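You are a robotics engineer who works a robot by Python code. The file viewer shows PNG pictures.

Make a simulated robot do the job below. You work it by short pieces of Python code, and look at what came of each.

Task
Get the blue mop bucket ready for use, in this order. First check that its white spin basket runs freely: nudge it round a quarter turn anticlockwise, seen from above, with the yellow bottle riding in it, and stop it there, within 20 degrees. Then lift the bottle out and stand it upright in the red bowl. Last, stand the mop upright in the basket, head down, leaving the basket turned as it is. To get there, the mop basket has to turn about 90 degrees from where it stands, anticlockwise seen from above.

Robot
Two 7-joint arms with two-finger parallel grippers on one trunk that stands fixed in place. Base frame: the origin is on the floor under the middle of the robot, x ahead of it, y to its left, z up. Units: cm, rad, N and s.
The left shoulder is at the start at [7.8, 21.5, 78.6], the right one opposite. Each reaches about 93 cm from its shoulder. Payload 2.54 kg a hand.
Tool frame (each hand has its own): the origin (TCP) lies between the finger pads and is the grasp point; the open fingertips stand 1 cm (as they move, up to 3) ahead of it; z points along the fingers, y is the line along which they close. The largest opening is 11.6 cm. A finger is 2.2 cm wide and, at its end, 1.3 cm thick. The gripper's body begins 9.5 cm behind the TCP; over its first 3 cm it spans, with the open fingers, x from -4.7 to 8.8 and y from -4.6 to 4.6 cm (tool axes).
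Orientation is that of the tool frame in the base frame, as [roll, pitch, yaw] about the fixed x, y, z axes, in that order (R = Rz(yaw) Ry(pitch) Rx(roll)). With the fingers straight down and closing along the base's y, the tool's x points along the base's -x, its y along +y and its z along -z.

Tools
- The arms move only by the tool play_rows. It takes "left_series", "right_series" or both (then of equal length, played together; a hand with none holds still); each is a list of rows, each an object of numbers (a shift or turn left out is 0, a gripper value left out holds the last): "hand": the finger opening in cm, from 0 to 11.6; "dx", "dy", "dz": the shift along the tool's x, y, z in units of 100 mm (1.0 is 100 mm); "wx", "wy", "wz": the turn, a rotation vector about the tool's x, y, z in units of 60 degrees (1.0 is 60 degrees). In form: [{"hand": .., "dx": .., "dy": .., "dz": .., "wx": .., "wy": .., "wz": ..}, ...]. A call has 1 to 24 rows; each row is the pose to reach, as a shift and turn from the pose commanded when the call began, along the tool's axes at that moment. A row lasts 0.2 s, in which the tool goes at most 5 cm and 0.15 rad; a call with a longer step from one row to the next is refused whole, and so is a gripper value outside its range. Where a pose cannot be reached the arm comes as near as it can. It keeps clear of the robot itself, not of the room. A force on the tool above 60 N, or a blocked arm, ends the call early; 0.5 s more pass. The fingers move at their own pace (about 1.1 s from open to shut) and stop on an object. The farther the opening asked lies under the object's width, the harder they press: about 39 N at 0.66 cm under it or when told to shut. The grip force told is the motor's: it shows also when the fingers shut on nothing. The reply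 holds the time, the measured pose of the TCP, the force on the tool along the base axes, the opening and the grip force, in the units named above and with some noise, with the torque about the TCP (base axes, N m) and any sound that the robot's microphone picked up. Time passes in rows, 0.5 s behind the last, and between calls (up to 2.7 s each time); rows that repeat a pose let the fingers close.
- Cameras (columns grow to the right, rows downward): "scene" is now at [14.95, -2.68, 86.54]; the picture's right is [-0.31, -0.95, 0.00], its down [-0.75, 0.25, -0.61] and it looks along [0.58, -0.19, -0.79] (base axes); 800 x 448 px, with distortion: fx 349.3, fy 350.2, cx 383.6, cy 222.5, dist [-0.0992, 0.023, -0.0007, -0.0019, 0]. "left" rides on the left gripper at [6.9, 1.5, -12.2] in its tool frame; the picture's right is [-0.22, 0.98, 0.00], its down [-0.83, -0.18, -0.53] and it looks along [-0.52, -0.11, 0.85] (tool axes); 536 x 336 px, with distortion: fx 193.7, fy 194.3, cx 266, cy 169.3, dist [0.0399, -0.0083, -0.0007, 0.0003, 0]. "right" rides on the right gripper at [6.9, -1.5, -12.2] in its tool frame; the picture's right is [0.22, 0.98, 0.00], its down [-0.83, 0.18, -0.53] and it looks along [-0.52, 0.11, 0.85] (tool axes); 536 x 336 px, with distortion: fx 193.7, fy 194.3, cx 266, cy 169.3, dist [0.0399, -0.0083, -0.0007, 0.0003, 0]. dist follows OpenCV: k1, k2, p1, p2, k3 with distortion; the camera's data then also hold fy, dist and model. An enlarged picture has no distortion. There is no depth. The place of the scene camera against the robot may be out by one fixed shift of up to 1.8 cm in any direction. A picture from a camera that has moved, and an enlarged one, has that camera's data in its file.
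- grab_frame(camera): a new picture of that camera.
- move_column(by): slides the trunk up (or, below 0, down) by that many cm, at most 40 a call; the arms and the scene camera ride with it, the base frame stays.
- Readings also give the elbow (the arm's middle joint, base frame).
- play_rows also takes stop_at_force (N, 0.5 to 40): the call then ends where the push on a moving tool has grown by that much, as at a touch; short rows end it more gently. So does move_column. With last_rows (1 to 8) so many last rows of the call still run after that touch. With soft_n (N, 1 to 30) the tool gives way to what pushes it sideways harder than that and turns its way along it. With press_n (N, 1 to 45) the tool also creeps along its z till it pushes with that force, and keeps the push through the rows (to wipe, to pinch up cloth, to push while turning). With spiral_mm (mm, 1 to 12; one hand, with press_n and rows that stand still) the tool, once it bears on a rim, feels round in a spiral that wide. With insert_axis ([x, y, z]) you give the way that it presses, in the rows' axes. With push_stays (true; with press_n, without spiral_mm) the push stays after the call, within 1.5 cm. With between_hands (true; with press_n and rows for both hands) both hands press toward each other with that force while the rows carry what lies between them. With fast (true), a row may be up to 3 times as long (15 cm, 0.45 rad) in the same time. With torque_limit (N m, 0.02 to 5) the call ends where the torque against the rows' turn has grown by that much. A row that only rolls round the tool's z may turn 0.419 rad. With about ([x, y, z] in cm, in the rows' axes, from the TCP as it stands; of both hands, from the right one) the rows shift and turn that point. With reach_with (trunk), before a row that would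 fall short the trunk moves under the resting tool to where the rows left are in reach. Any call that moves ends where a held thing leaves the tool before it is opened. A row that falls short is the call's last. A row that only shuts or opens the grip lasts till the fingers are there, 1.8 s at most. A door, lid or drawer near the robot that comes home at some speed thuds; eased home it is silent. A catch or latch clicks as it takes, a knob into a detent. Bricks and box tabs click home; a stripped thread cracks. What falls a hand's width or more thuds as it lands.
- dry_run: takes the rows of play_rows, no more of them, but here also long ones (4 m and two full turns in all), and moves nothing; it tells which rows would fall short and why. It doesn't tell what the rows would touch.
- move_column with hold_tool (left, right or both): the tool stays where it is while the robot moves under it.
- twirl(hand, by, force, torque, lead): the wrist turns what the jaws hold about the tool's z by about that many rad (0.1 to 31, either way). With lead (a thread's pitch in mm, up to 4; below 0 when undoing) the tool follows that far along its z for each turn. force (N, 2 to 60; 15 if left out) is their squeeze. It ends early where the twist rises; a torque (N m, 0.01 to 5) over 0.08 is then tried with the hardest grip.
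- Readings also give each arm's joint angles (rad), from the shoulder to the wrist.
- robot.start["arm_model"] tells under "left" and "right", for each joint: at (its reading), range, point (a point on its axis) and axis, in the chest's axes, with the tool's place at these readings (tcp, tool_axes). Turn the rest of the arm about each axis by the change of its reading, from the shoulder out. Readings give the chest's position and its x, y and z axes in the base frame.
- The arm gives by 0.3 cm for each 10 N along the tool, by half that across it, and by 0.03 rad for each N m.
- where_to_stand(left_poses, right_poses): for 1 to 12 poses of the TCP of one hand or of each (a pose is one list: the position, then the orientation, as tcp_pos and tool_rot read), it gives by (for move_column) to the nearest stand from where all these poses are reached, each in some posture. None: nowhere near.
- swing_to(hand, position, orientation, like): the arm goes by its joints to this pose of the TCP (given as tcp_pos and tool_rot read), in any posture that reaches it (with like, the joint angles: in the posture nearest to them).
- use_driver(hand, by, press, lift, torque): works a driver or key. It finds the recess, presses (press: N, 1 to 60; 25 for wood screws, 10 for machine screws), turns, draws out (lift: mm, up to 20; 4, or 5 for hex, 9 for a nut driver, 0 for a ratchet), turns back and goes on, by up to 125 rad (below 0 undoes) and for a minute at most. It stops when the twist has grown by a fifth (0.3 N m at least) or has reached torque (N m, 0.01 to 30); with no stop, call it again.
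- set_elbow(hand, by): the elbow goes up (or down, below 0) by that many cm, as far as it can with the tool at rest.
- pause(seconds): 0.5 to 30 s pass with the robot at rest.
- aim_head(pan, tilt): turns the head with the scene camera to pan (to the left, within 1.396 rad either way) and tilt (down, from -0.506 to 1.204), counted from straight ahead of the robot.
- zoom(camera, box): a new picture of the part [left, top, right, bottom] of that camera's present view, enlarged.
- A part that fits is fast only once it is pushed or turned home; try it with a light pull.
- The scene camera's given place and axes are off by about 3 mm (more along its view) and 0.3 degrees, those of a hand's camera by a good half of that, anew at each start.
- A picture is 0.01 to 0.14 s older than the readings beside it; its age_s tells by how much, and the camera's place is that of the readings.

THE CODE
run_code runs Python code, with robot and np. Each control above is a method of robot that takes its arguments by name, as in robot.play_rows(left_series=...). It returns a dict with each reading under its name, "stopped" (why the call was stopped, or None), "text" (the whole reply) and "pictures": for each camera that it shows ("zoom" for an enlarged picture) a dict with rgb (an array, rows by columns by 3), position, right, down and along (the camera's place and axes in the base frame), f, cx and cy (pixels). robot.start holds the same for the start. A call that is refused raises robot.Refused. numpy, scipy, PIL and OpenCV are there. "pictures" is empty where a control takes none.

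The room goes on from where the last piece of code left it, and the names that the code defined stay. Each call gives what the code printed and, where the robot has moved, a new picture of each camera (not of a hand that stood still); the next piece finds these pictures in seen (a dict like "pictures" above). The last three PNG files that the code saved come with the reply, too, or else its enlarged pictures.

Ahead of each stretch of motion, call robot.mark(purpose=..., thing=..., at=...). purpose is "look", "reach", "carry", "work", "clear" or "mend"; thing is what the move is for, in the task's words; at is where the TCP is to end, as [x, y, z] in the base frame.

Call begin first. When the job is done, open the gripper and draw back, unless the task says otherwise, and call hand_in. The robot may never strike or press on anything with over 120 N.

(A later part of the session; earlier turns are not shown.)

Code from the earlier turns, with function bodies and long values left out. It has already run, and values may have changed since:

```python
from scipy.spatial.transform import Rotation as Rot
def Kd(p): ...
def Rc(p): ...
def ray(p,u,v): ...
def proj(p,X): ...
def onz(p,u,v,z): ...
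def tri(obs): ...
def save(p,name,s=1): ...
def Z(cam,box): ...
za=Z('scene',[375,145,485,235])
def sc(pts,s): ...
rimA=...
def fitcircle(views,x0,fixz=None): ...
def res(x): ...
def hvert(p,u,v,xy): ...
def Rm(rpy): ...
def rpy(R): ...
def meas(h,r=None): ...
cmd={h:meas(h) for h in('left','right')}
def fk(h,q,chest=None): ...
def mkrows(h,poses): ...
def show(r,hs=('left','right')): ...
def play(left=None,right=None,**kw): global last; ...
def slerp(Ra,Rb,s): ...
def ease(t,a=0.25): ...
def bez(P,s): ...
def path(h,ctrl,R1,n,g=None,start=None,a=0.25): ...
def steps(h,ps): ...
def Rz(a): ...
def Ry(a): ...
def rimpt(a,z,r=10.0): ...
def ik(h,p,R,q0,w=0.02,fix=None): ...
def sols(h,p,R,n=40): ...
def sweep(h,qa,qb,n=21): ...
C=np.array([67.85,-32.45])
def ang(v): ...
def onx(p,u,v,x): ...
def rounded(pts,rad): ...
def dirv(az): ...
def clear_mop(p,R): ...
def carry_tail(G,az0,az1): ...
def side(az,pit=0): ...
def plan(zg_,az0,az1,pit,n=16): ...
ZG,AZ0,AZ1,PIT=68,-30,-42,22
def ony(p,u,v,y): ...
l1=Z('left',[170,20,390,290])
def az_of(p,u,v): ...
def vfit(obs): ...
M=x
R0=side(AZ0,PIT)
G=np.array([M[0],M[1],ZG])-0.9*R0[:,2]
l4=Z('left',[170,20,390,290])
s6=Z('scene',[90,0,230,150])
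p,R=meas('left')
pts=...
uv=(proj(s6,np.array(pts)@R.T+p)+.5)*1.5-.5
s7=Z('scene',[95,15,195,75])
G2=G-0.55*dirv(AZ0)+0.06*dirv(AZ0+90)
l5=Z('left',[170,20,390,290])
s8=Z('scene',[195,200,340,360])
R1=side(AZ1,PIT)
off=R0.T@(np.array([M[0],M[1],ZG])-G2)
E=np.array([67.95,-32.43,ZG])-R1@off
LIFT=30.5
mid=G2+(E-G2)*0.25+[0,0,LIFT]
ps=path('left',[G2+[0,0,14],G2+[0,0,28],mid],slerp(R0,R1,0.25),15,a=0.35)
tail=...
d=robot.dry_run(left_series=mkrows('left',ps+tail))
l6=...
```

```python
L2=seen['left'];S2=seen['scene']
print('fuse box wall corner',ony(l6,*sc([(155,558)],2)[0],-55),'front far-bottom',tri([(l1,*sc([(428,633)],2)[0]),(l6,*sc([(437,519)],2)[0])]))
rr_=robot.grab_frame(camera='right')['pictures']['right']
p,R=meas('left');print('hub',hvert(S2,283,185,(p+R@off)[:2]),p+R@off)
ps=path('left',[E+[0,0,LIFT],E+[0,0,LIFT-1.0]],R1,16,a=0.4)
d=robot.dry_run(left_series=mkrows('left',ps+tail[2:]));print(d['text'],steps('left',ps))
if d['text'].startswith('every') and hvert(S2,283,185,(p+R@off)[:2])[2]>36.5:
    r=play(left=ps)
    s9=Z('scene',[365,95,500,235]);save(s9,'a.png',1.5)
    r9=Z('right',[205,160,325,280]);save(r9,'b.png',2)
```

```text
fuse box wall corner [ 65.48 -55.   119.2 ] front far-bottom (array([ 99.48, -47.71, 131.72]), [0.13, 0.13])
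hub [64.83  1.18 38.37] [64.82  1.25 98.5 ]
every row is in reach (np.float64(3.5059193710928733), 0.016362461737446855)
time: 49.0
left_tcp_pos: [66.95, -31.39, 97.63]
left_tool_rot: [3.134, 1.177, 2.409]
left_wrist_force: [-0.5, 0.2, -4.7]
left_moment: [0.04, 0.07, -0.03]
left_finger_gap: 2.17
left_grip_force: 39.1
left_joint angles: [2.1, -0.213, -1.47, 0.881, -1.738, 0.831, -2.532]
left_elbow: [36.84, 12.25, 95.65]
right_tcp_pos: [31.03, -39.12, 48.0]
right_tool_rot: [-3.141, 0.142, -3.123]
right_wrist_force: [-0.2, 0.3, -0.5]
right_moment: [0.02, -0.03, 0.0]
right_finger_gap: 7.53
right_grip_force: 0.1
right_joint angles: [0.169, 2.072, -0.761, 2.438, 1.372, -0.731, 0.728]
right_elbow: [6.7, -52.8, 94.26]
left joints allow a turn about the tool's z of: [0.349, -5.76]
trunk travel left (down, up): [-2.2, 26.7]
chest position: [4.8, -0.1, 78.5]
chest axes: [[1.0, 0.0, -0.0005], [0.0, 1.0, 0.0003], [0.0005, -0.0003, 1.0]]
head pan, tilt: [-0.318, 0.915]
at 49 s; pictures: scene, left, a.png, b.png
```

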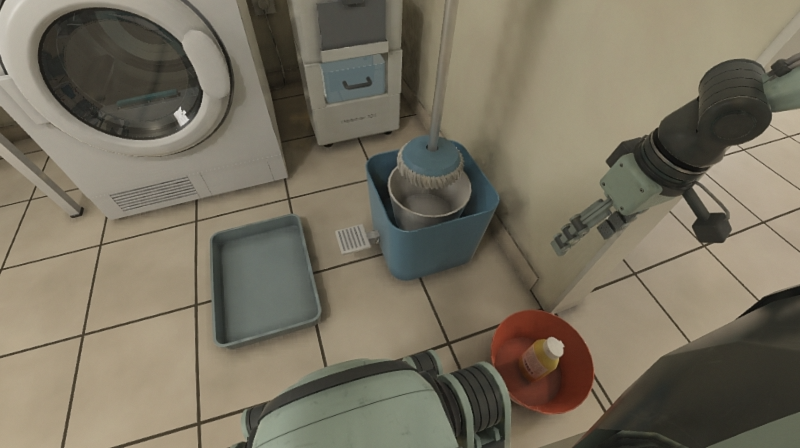

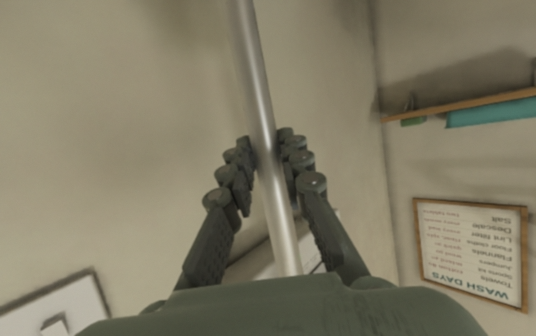

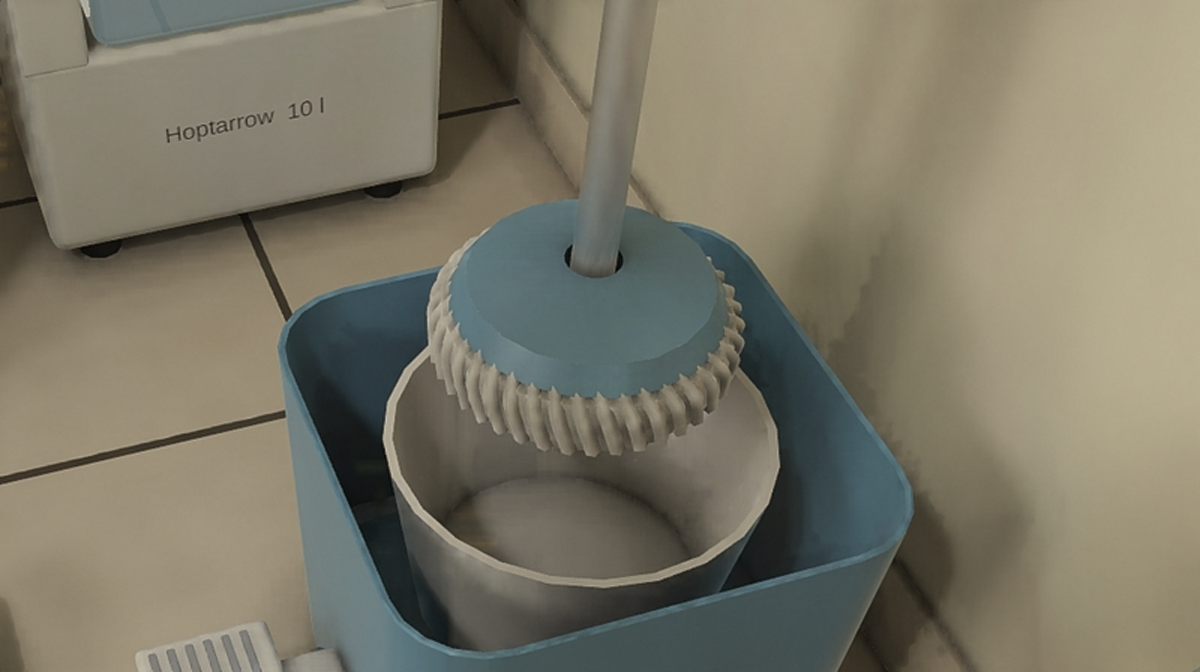

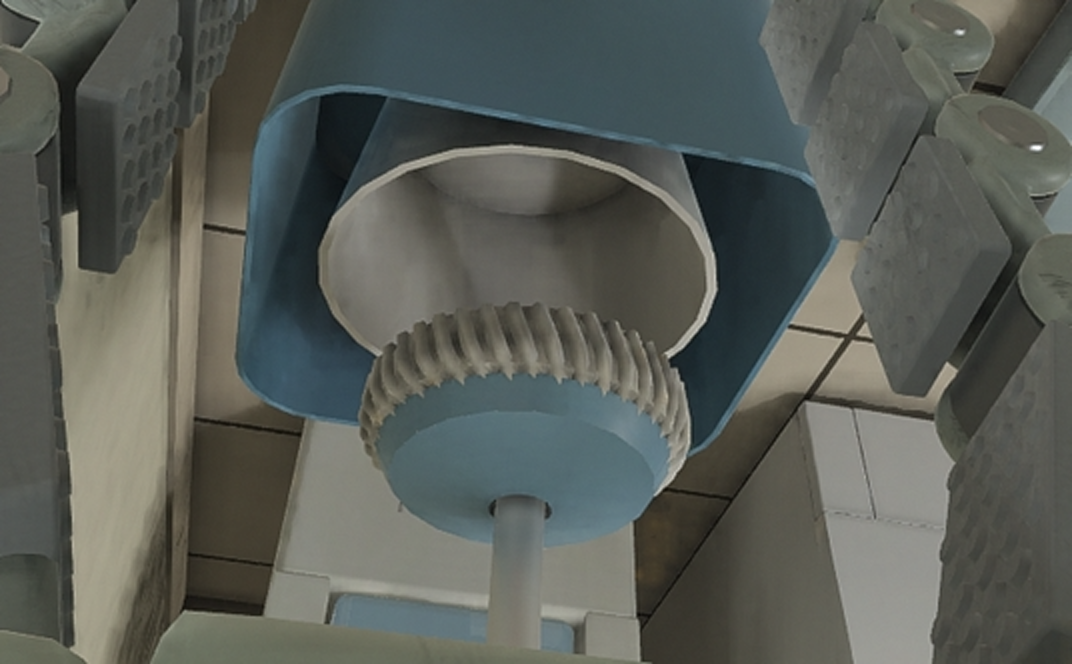

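```python
rimR=sc([(318,258),(328,221),(357,187),(400,163),(455,148),(513,144),(572,151),(628,170),(673,198),(705,234),(717,270),(714,303),(697,335),(350,335),(326,297)],2)
rimS=sc([(383,437),(387,402),(403,370),(392,475),(414,511),(450,543),(498,569),(555,584),(611,588),(664,580),(710,561),(747,534),(770,502),(780,466),(777,428),(762,393)],1.5)
cR=fitcircle([(r9,rimR)],[67,-33,26,10],23.9);cS=fitcircle([(s9,rimS)],[67,-33,26,10],23.9);print(cR,cS)
dR=np.r_[C-cR[0][:2],0];dS=np.r_[C-cS[0][:2],0]
def shifted(p,d): q=dict(p);q['position']=np.array(p['position'])+d;return q
def mop_state(s,hubS,topS,r_,hubR,topR):
    s=shifted(s,dS);r_=shifted(r_,dR)
    X,e=tri([(s,*sc([hubS],1.5)[0]),(r_,*sc([hubR],2)[0])]);print('hub',X,e,'off',X[:2]-C)
    p,R=meas('left');zh_=p[2]-68.29+7.8
    print('at z',zh_,onz(s,*sc([hubS],1.5)[0],zh_)[:2]-C,onz(r_,*sc([hubR],2)[0],zh_)[:2]-C)
    print('az fit',vfit([(s,sc([hubS],1.5),1),(r_,sc([hubR],2),1)])[0]-C, 'upper',vfit([(s,sc([topS],1.5),1),(r_,sc([topR],2),1)])[0]-C)
    Rg=Rm([-3.132,1.187,2.629]);pg_=np.array([63.03,13.05,68.29])
    for z in (0.5,7.8,68): print('kin',z,p+R@Rg.T@(np.array([M[0],M[1],z])-pg_)-[C[0],C[1],0])
mop_state(s9,(594,259),(631,0),r9,(520,511),(514,640))
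```

```text
(array([ 67.38, -32.63,  25.97,  10.35]), np.float64(0.05713513197122638)) (array([ 68.48, -32.31,  26.  ,  10.38]), np.float64(0.017980103442480112))
hub [ 67.73 -31.71  35.93] [0.03, 0.03] off [-0.12  0.74]
at z 37.139999999999986 [-1.44  1.46] [-2.39  0.27]
az fit [-0.09  0.73] upper [-0.11  0.73]
kin 0.5 [-0.33  0.96 29.83]
kin 7.8 [-0.31  0.88 37.13]
kin 68 [-0.12  0.19 97.33]
at 49 s; pictures: none, as the robot has not moved
```

```python
Rcorr=Rot.from_rotvec([-0.006,-0.001,0]).as_matrix()
print(Rcorr@np.array([0,0,-65.]))
R2=Rcorr@R1
r=play(left=path('left',[E+[0,-0.05,17.0]],R2,10,a=0.4))
s10=Z('scene',[375,135,485,235]);save(s10,'a.png',1.5)
r10=Z('right',[205,160,325,280]);save(r10,'b.png',2)
```

```text
[  0.06  -0.39 -65.  ]
time: 51.7
left_tcp_pos: [67.05, -31.56, 85.2]
left_tool_rot: [-3.13, 1.203, 2.418]
left_wrist_force: [0.0, 0.0, -4.6]
left_moment: [-0.09, -0.08, 0.04]
left_finger_gap: 2.17
left_grip_force: 38.9
left_joint angles: [1.972, -0.12, -1.653, 1.183, -2.059, 0.679, -2.135]
left_elbow: [39.61, 15.1, 91.99]
right_tcp_pos: [31.03, -39.11, 47.99]
right_tool_rot: [-3.141, 0.14, -3.123]
right_wrist_force: [-0.1, -0.7, -0.3]
right_moment: [0.01, 0.01, -0.01]
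right_finger_gap: 7.53
right_grip_force: 0.1
right_joint angles: [0.168, 2.07, -0.761, 2.436, 1.368, -0.731, 0.73]
right_elbow: [6.7, -52.8, 94.26]
left joints allow a turn about the tool's z of: [1.047, -5.76]
trunk travel left (down, up): [-2.2, 26.7]
chest position: [4.79, -0.01, 78.61]
chest axes: [[1.0, 0.0, -0.0007], [0.0, 1.0, 0.0002], [0.0007, -0.0002, 1.0]]
head pan, tilt: [-0.318, 0.915]
at 52 s; pictures: scene, left, a.png, b.png
```

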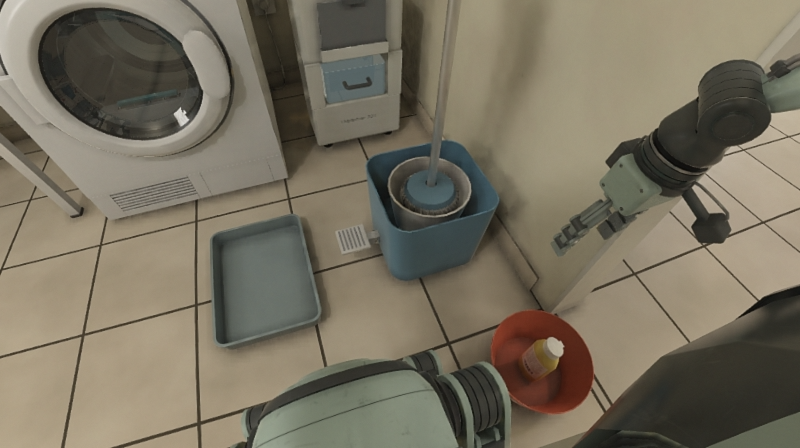

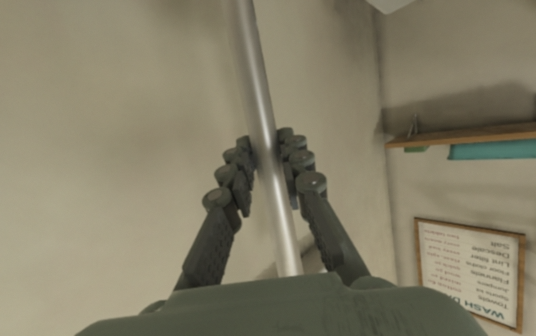

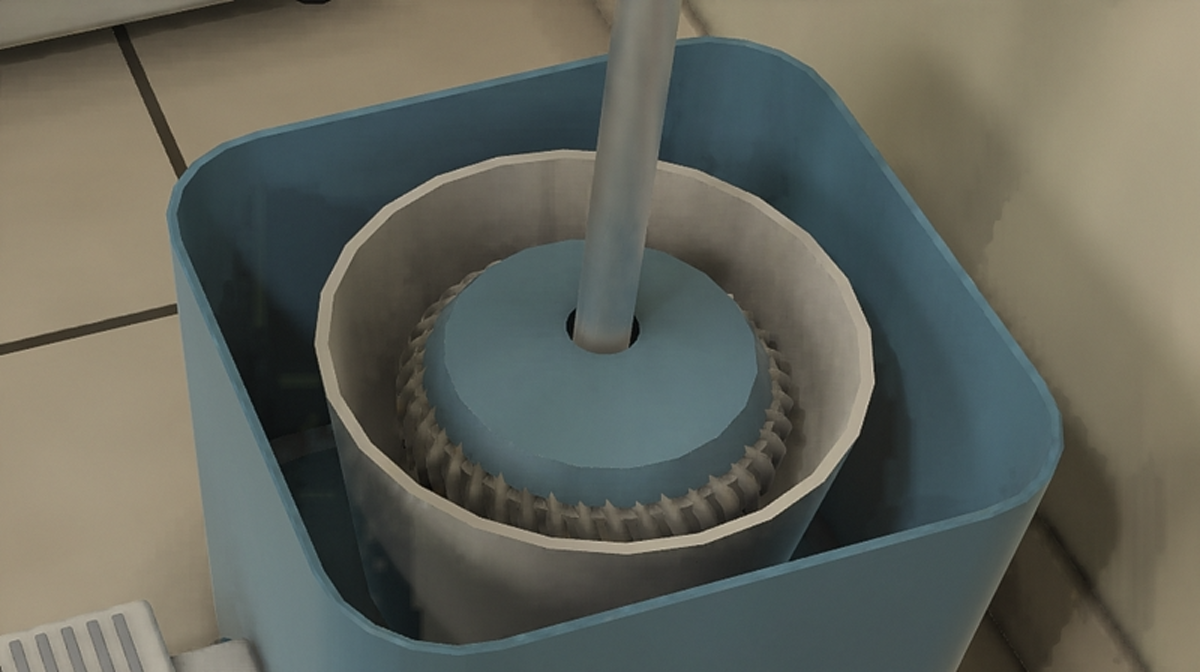

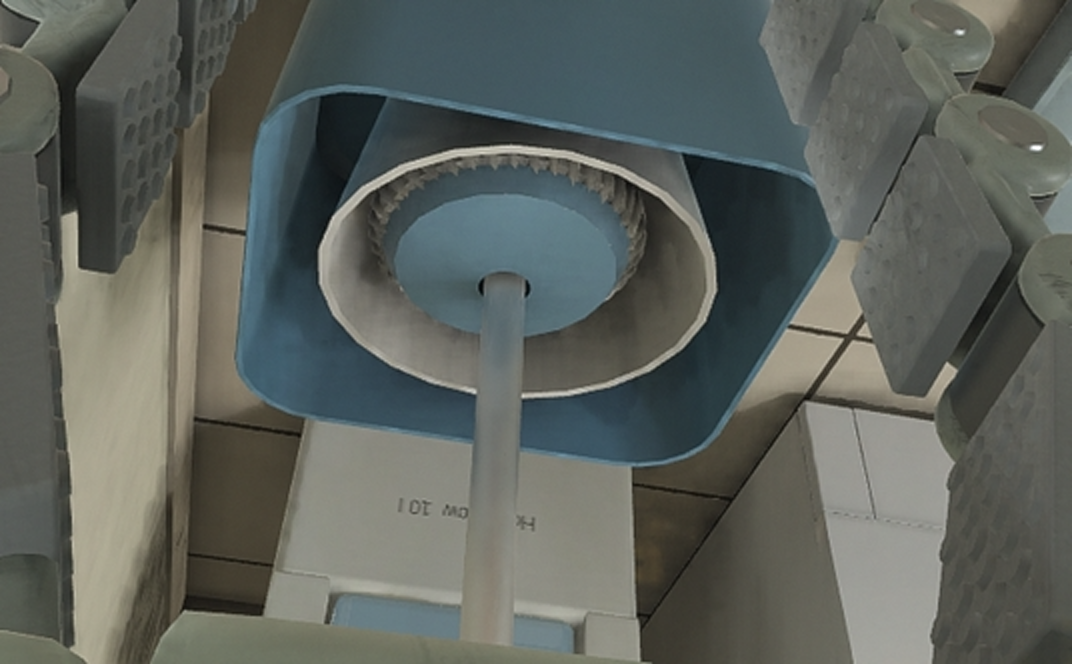

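```python
rimS10=sc([(315,343),(321,292),(345,245),(384,206),(436,176),(497,156),(564,150),(701,169),(762,196),(814,234),(852,278),(872,329),(875,382),(860,435),(824,483),(769,521),(703,545),(629,554),(552,548),(478,526),(412,491),(362,447),(328,396)],1.5)
cS=fitcircle([(s10,rimS10)],[67,-33,26,10],23.9);cR=fitcircle([(r10,rimR)],[67,-33,26,10],23.9);print(cS,cR)
dR=np.r_[C-cR[0][:2],0];dS=np.r_[C-cS[0][:2],0]
mop_state(s10,(603,328),(648,0),r10,(504,287),(487,640))
def phase(p,pts,z=23.9):
    c=fitcircle([(p,pts)],[67,-33,26,10],z)[0][:2]
    a=np.array([np.radians(ang(onz(p,u,v,z)[:2]-c)) for u,v in pts]);m=np.exp(24j*a).mean();return np.degrees(np.angle(m))/24,abs(m)
print('phase start',phase(za,rimA),'now',phase(s10,rimS10))
p,R=meas('left');print(Rot.from_matrix(R@R2.T).as_rotvec()*1000,Rot.from_matrix(Rm([-3.132,1.187,2.629])@R0.T).as_rotvec()*1000)
```

```text
(array([ 68.46, -32.35,  24.78,  10.37]), np.float64(0.04948396276892388)) (array([ 67.37, -32.62,  23.48,  10.35]), np.float64(0.05699769067743281))
hub [ 68.35 -33.01  23.7 ] [0.04, 0.04] off [ 0.5  -0.56]
at z 24.709999999999997 [-0.41 -0.05] [-0.75 -0.79]
az fit [ 0.53 -0.58] upper [ 0.36 -0.27]
kin 0.5 [ 0.75 -0.75 17.44]
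kin 7.8 [ 0.67 -0.67 24.74]
kin 68 [-0.02  0.   84.93]
phase start (np.float64(-0.21392186671223534), np.float64(0.9915664293093774)) now (np.float64(-1.2766362821382622), np.float64(0.9837597947909094))
[-7.94 -8.24 -1.32] [-3.21  1.63  2.11]
at 52 s; pictures: none, as the robot has not moved
```

```python
R3=Rot.from_rotvec([0.0085,0.008,0]).as_matrix()@R2
zs_=list(17.0-0.44*np.arange(1,11))+list(12.6-0.15*np.arange(1,15))
ps=[(E+[0,-0.05,z],slerp(R2,R3,min(1,(i+1)/5)),None) for i,z in enumerate(zs_)]
r=play(left=ps,stop_at_force=4)
s11=Z('scene',[375,135,485,235]);save(s11,'a.png',1.5)
r11=Z('right',[205,160,325,280]);save(r11,'b.png',2)
```

```text
time: 57.0
left_tcp_pos: [67.07, -31.48, 79.23]
left_tool_rot: [3.14, 1.177, 2.408]
left_wrist_force: [-0.5, 0.0, -3.4]
left_moment: [-0.01, 0.0, -0.01]
left_finger_gap: 2.17
left_grip_force: 38.6
left_joint angles: [1.895, -0.115, -1.705, 1.236, -2.187, 0.665, -2.03]
left_elbow: [40.61, 15.65, 89.3]
right_tcp_pos: [31.02, -39.11, 48.0]
right_tool_rot: [-3.141, 0.142, -3.123]
right_wrist_force: [-0.3, -0.4, -1.0]
right_moment: [-0.01, 0.02, 0.01]
right_finger_gap: 7.53
right_grip_force: 0.1
right_joint angles: [0.168, 2.07, -0.761, 2.436, 1.368, -0.731, 0.73]
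right_elbow: [6.7, -52.8, 94.26]
left joints allow a turn about the tool's z of: [1.396, -5.76]
trunk travel left (down, up): [-2.2, 26.7]
chest position: [4.77, -0.01, 78.61]
chest axes: [[1.0, 0.0, -0.0003], [0.0, 1.0, 0.0001], [0.0003, -0.0001, 1.0]]
head pan, tilt: [-0.318, 0.915]
stopped in row 24 (left hand): the force on the tool changed by as much as was asked; the commanded pose now lies on the row's line, as far along as the tool got
at 57 s; pictures: scene, left, a.png, b.png
```

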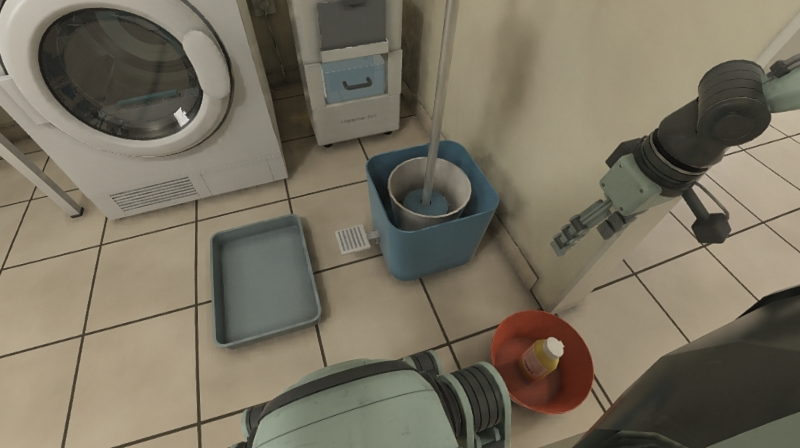

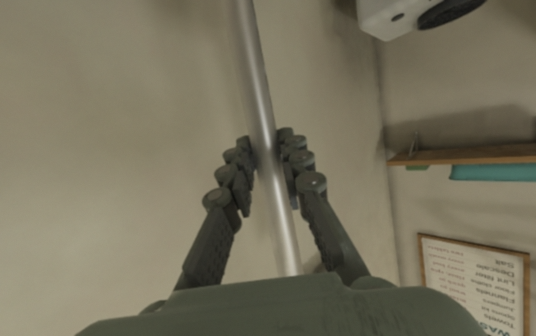

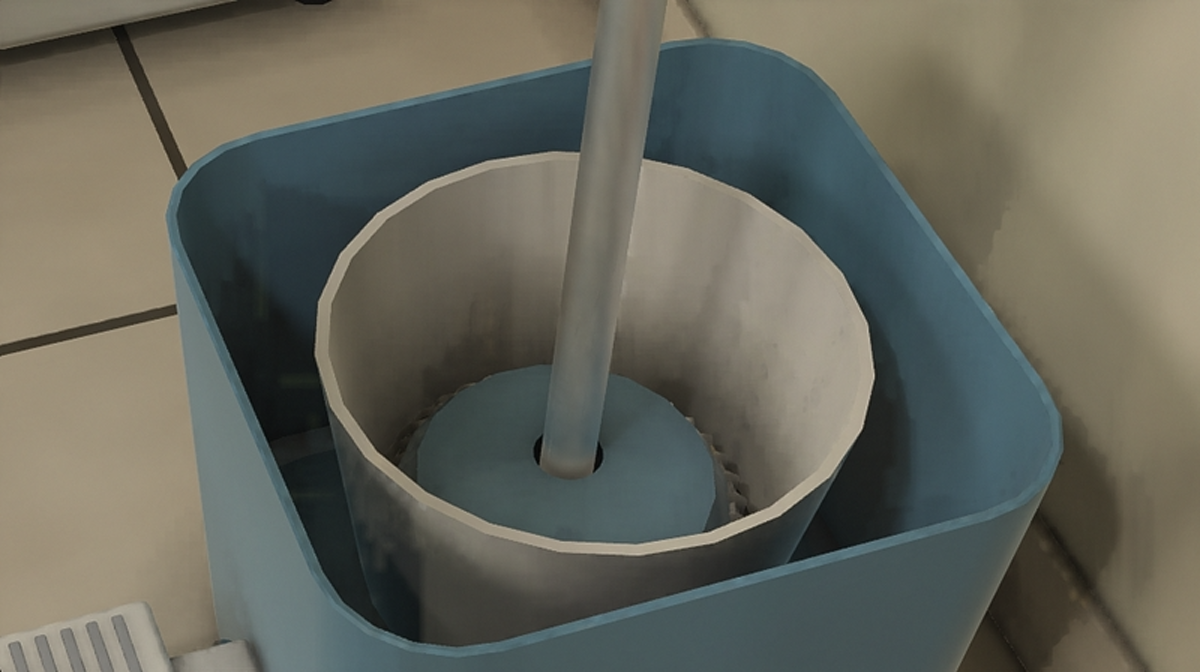

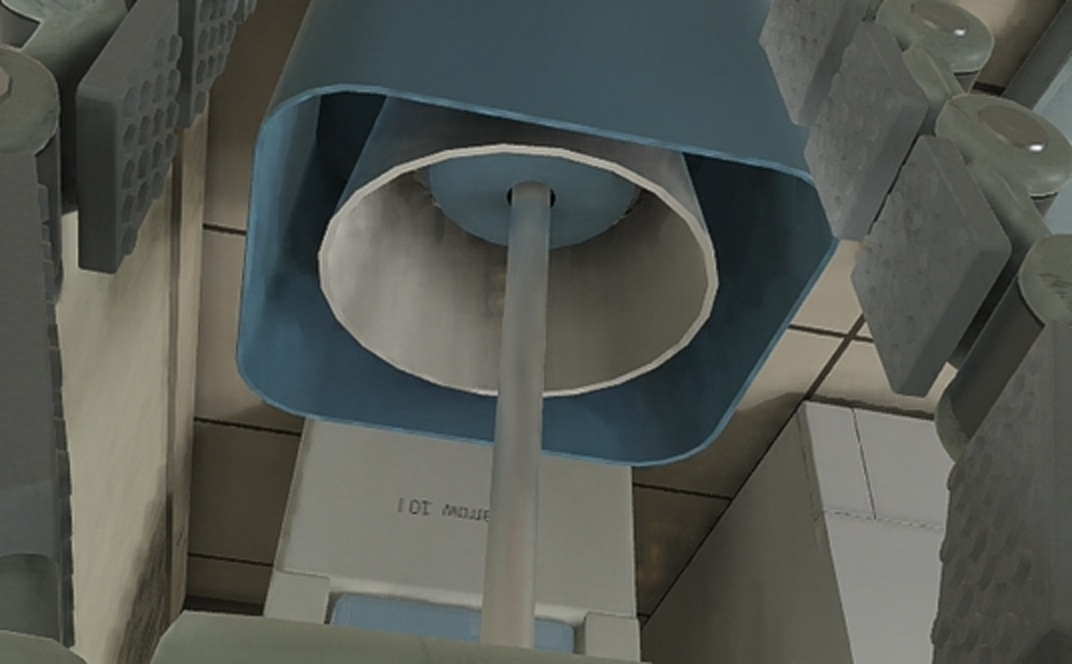

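```python
rimS11=sc([(315,352),(318,301),(341,253),(377,213),(427,181),(487,160),(553,151),(692,167),(754,193),(806,229),(846,273),(869,322),(875,375),(864,428),(832,476),(781,517),(715,543),(641,555),(564,551),(489,532),(421,498),(367,455),(331,404)],1.5)
cS=fitcircle([(s11,rimS11)],[67,-33,26,10],23.9);dS=np.r_[C-cS[0][:2],0]
mop_state(s11,(568,455),(633,0),r11,(531,197),(507,640))
print('phase',phase(s11,rimS11))
pe=np.array([E[0],E[1]-0.05,79.23]);cmd['left']=(pe,R3)
pe2=pe-[0,0,0.12]
r=play(left=[(pe2,R3,None)]*2)
```

```text
hub [ 67.65 -31.94  17.72] [0.06, 0.06] off [-0.2   0.51]
at z 18.74 [-1.07  0.97] [-1.22  0.28]
az fit [-0.17  0.48] upper [-0.03  0.47]
kin 0.5 [-0.32  0.75 11.43]
kin 7.8 [-0.28  0.68 18.73]
kin 68 [-0.    0.09 78.93]
phase (np.float64(1.0405443081305097), np.float64(0.9855893621240994))
time: 57.4
left_tcp_pos: [67.07, -31.49, 79.23]
left_tool_rot: [3.14, 1.177, 2.408]
left_wrist_force: [-0.9, 0.3, -1.4]
left_moment: [0.03, -0.04, 0.02]
left_finger_gap: 2.17
left_grip_force: 39.0
left_joint angles: [1.895, -0.115, -1.705, 1.236, -2.185, 0.665, -2.03]
left_elbow: [40.61, 15.65, 89.3]
right_tcp_pos: [31.02, -39.11, 48.02]
right_tool_rot: [-3.139, 0.142, -3.123]
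right_wrist_force: [0.1, 0.0, 0.4]
right_moment: [-0.01, 0.0, 0.01]
right_finger_gap: 7.53
right_grip_force: 0.1
right_joint angles: [0.168, 2.07, -0.761, 2.436, 1.368, -0.731, 0.73]
right_elbow: [6.7, -52.8, 94.26]
left joints allow a turn about the tool's z of: [1.396, -5.76]
trunk travel left (down, up): [-2.2, 26.7]
chest position: [4.77, -0.0, 78.62]
chest axes: [[1.0, 0.0, -0.0001], [0.0, 1.0, 0.0], [0.0001, 0.0, 1.0]]
head pan, tilt: [-0.318, 0.915]
at 57 s; pictures: scene
```

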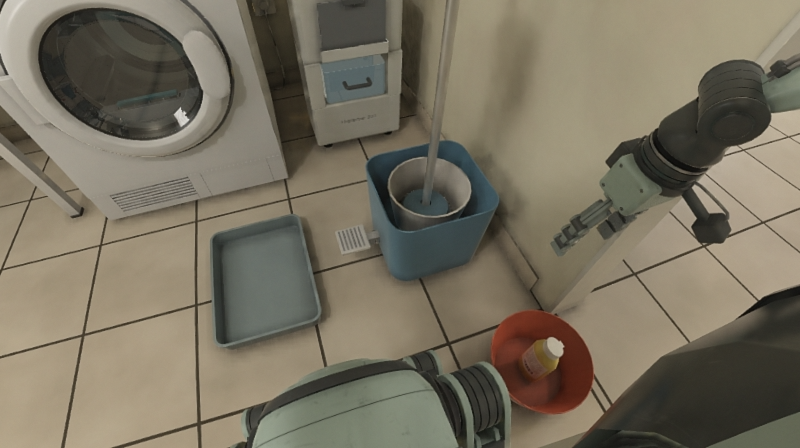

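```python
back=pe2-18*dirv(AZ1)+[0,0,1]
robot.mark(purpose='clear',thing='mop',at=[float(x) for x in back])
r=play(left=[(pe2,R3,5.5)])
l7=Z('left',[170,20,390,290]);save(l7,'a.png',2)
s12=Z('scene',[375,135,485,235]);save(s12,'b.png',1.5)
```

```text
time: 58.4
left_tcp_pos: [67.01, -31.43, 79.13]
left_tool_rot: [-3.133, 1.18, 2.416]
left_wrist_force: [-0.2, 0.4, -0.1]
left_mean force: [-0.15, 0.01, -0.1]
left_moment: [-0.02, 0.03, 0.0]
left_finger_gap: 5.44
left_grip_force: 0.0
left_joint angles: [1.89, -0.113, -1.705, 1.239, -2.199, 0.661, -2.019]
left_elbow: [40.67, 15.6, 89.1]
right_tcp_pos: [31.02, -39.11, 48.02]
right_tool_rot: [-3.139, 0.142, -3.123]
right_wrist_force: [-0.5, -0.4, 0.9]
right_mean force: [0.21, -0.13, -0.09]
right_moment: [0.01, -0.02, 0.0]
right_finger_gap: 7.53
right_grip_force: 0.0
right_joint angles: [0.168, 2.07, -0.761, 2.436, 1.368, -0.731, 0.73]
right_elbow: [6.7, -52.8, 94.26]
left joints allow a turn about the tool's z of: [1.396, -5.76]
trunk travel left (down, up): [-2.2, 26.7]
chest position: [4.76, -0.0, 78.62]
chest axes: [[1.0, 0.0, 0.0], [0.0, 1.0, 0.0], [0.0, 0.0, 1.0]]
head pan, tilt: [-0.318, 0.915]
at 58 s; pictures: scene, left, a.png, b.png
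```

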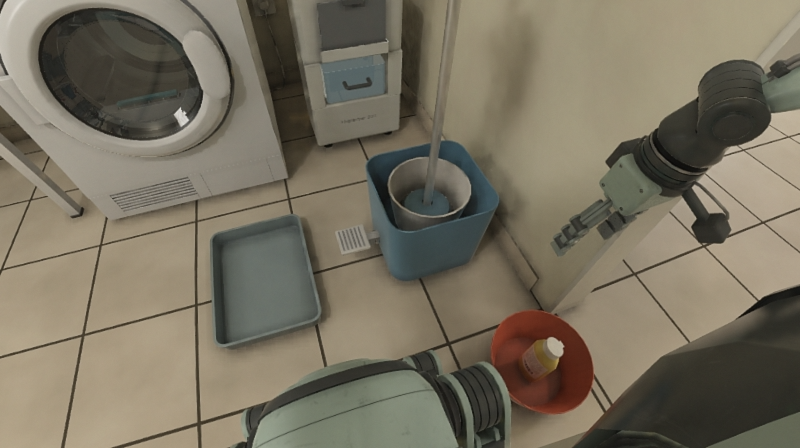

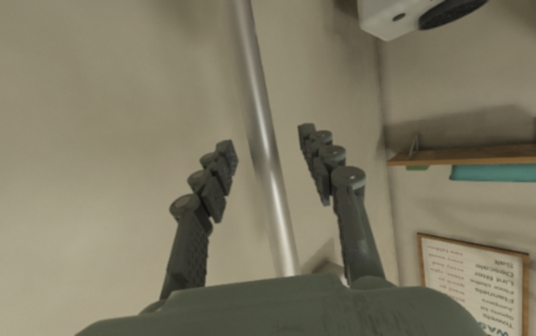

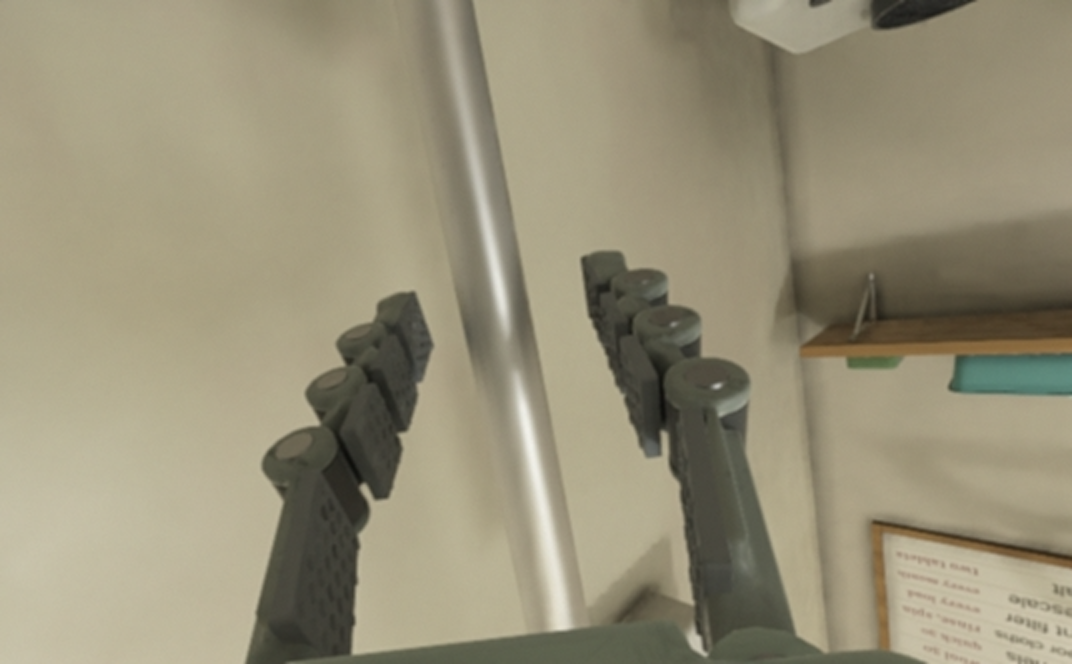

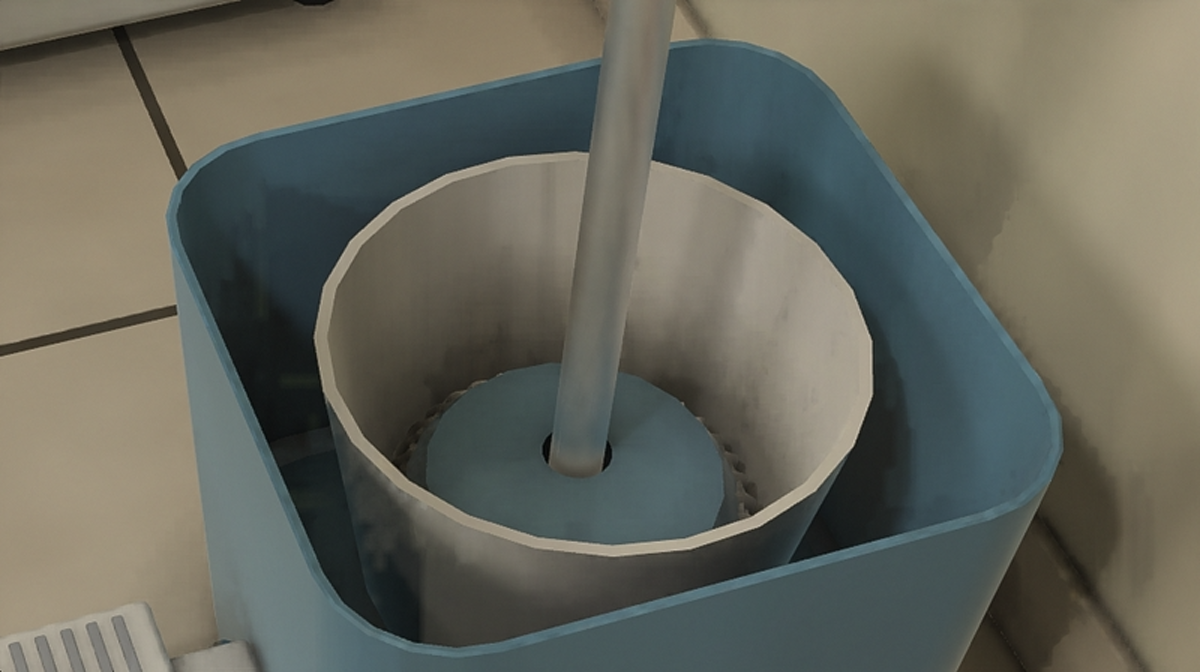

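```python
ps=path('left',[back],R3,9,lambda t:5.5+3.5*min(1,2*t),a=0.35)
d=robot.dry_run(left_series=mkrows('left',ps));print(d['text'],steps('left',ps))
if d['text'].startswith('every'):
    r=play(left=ps)
s13=Z('scene',[375,135,485,235]);save(s13,'a.png',1.5)
r13=Z('right',[205,160,325,280]);save(r13,'b.png',2)
a=Z('scene',[480,280,660,430]);save(a,'c.png',1.5)
```

```text
every row is in reach (np.float64(3.0816677568068407), 0.0)
time: 60.6
left_tcp_pos: [53.66, -19.29, 80.18]
left_tool_rot: [-3.129, 1.186, 2.424]
left_wrist_force: [-0.3, -0.2, -0.7]
left_moment: [-0.01, -0.01, -0.02]
left_finger_gap: 9.02
left_grip_force: 0.0
left_joint angles: [1.979, 0.276, -1.634, 1.99, -2.365, 0.953, -1.709]
left_elbow: [39.36, 29.01, 91.74]
right_tcp_pos: [31.02, -39.11, 48.02]
right_tool_rot: [-3.139, 0.142, -3.123]
right_wrist_force: [0.2, 0.4, 0.5]
right_moment: [-0.02, -0.02, -0.01]
right_finger_gap: 7.53
right_grip_force: 0.1
right_joint angles: [0.168, 2.07, -0.761, 2.436, 1.368, -0.731, 0.73]
right_elbow: [6.7, -52.8, 94.26]
left joints allow a turn about the tool's z of: [2.618, -5.76]
trunk travel left (down, up): [-2.2, 26.7]
chest position: [4.76, -0.0, 78.62]
chest axes: [[1.0, 0.0, 0.0], [0.0, 1.0, 0.0], [0.0, 0.0, 1.0]]
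head pan, tilt: [-0.318, 0.915]
at 61 s; pictures: scene, left, a.png, b.png, c.png
```

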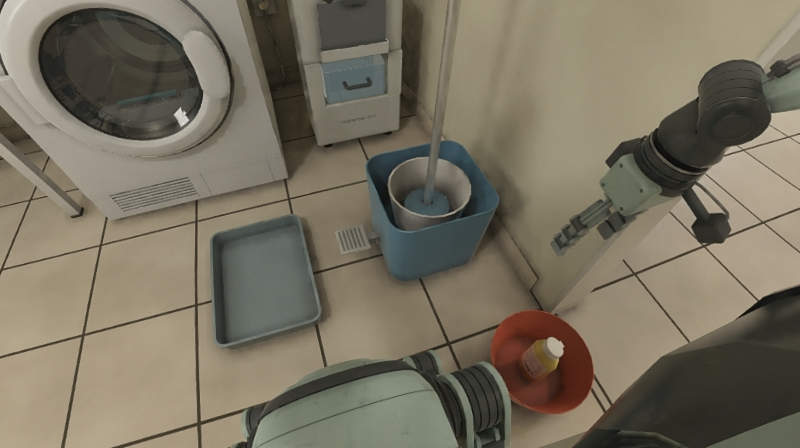

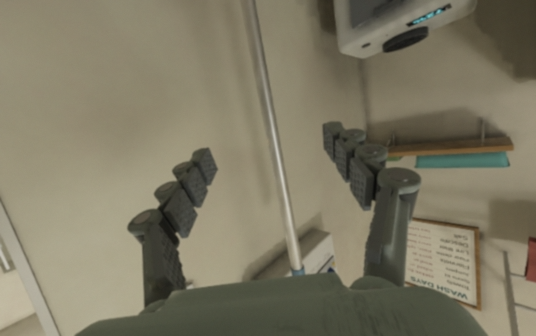

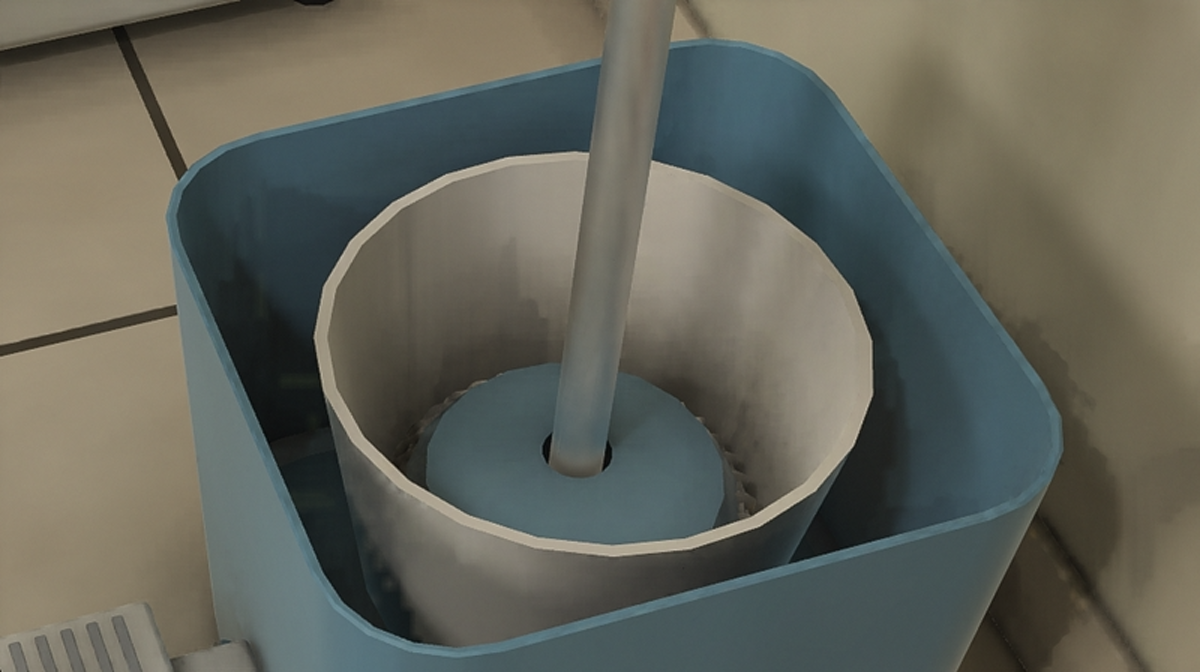

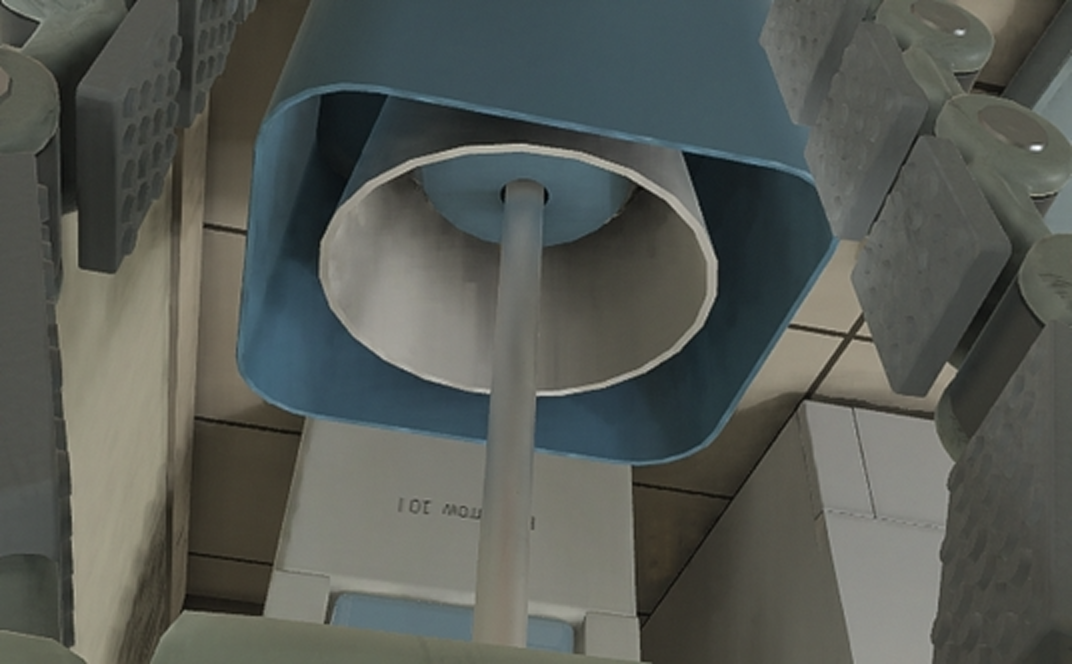

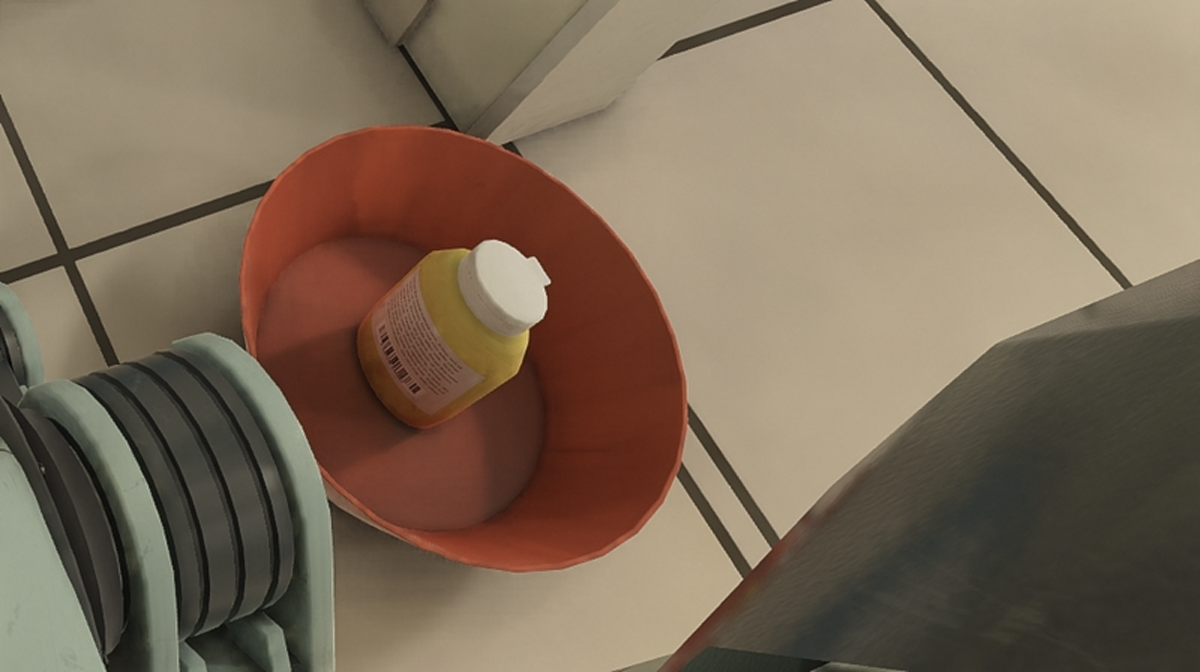

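```python
rimS13=sc([(314,335),(323,286),(349,239),(391,202),(445,174),(507,157),(574,152),(709,176),(769,204),(819,243),(855,289),(872,340),(873,393),(854,445),(815,492),(758,528),(690,550),(613,557),(537,549),(464,525),(401,488),(353,441),(324,388)],1.5)
print('phase',phase(s13,rimS13),'turn',90+phase(s13,rimS13)[0]-phase(za,rimA)[0])
cS=fitcircle([(s13,rimS13)],[67,-33,26,10],23.9);dS=np.r_[C-cS[0][:2],0];print(cS,fitcircle([(za,rimA)],[67,-33,26,10],23.9))
s_=shifted(s13,dS);r_=shifted(r13,dR)
print('hub',tri([(s_,*sc([(577,453)],1.5)[0]),(r_,*sc([(524,195)],2)[0])]))
print('upper',vfit([(shifted(seen['scene'],dS),[(454,2)],1),(r_,sc([(501,640)],2),1)])[0])
```

```text
phase (np.float64(-3.8019367600001726), np.float64(0.9915942632536033)) turn 86.41198510671207
(array([ 68.39, -32.26,  26.  ,  10.36]), np.float64(0.04246654961603587)) (array([ 68.42, -32.31, -53.69,  10.36]), np.float64(0.05014071887841145))
hub (array([ 67.63, -32.36,  17.77]), [0.04, 0.04])
upper [ 67.82 -32.22]
at 61 s; pictures: none, as the robot has not moved
```

Request:
hand_in()

```text
Handed in.
```

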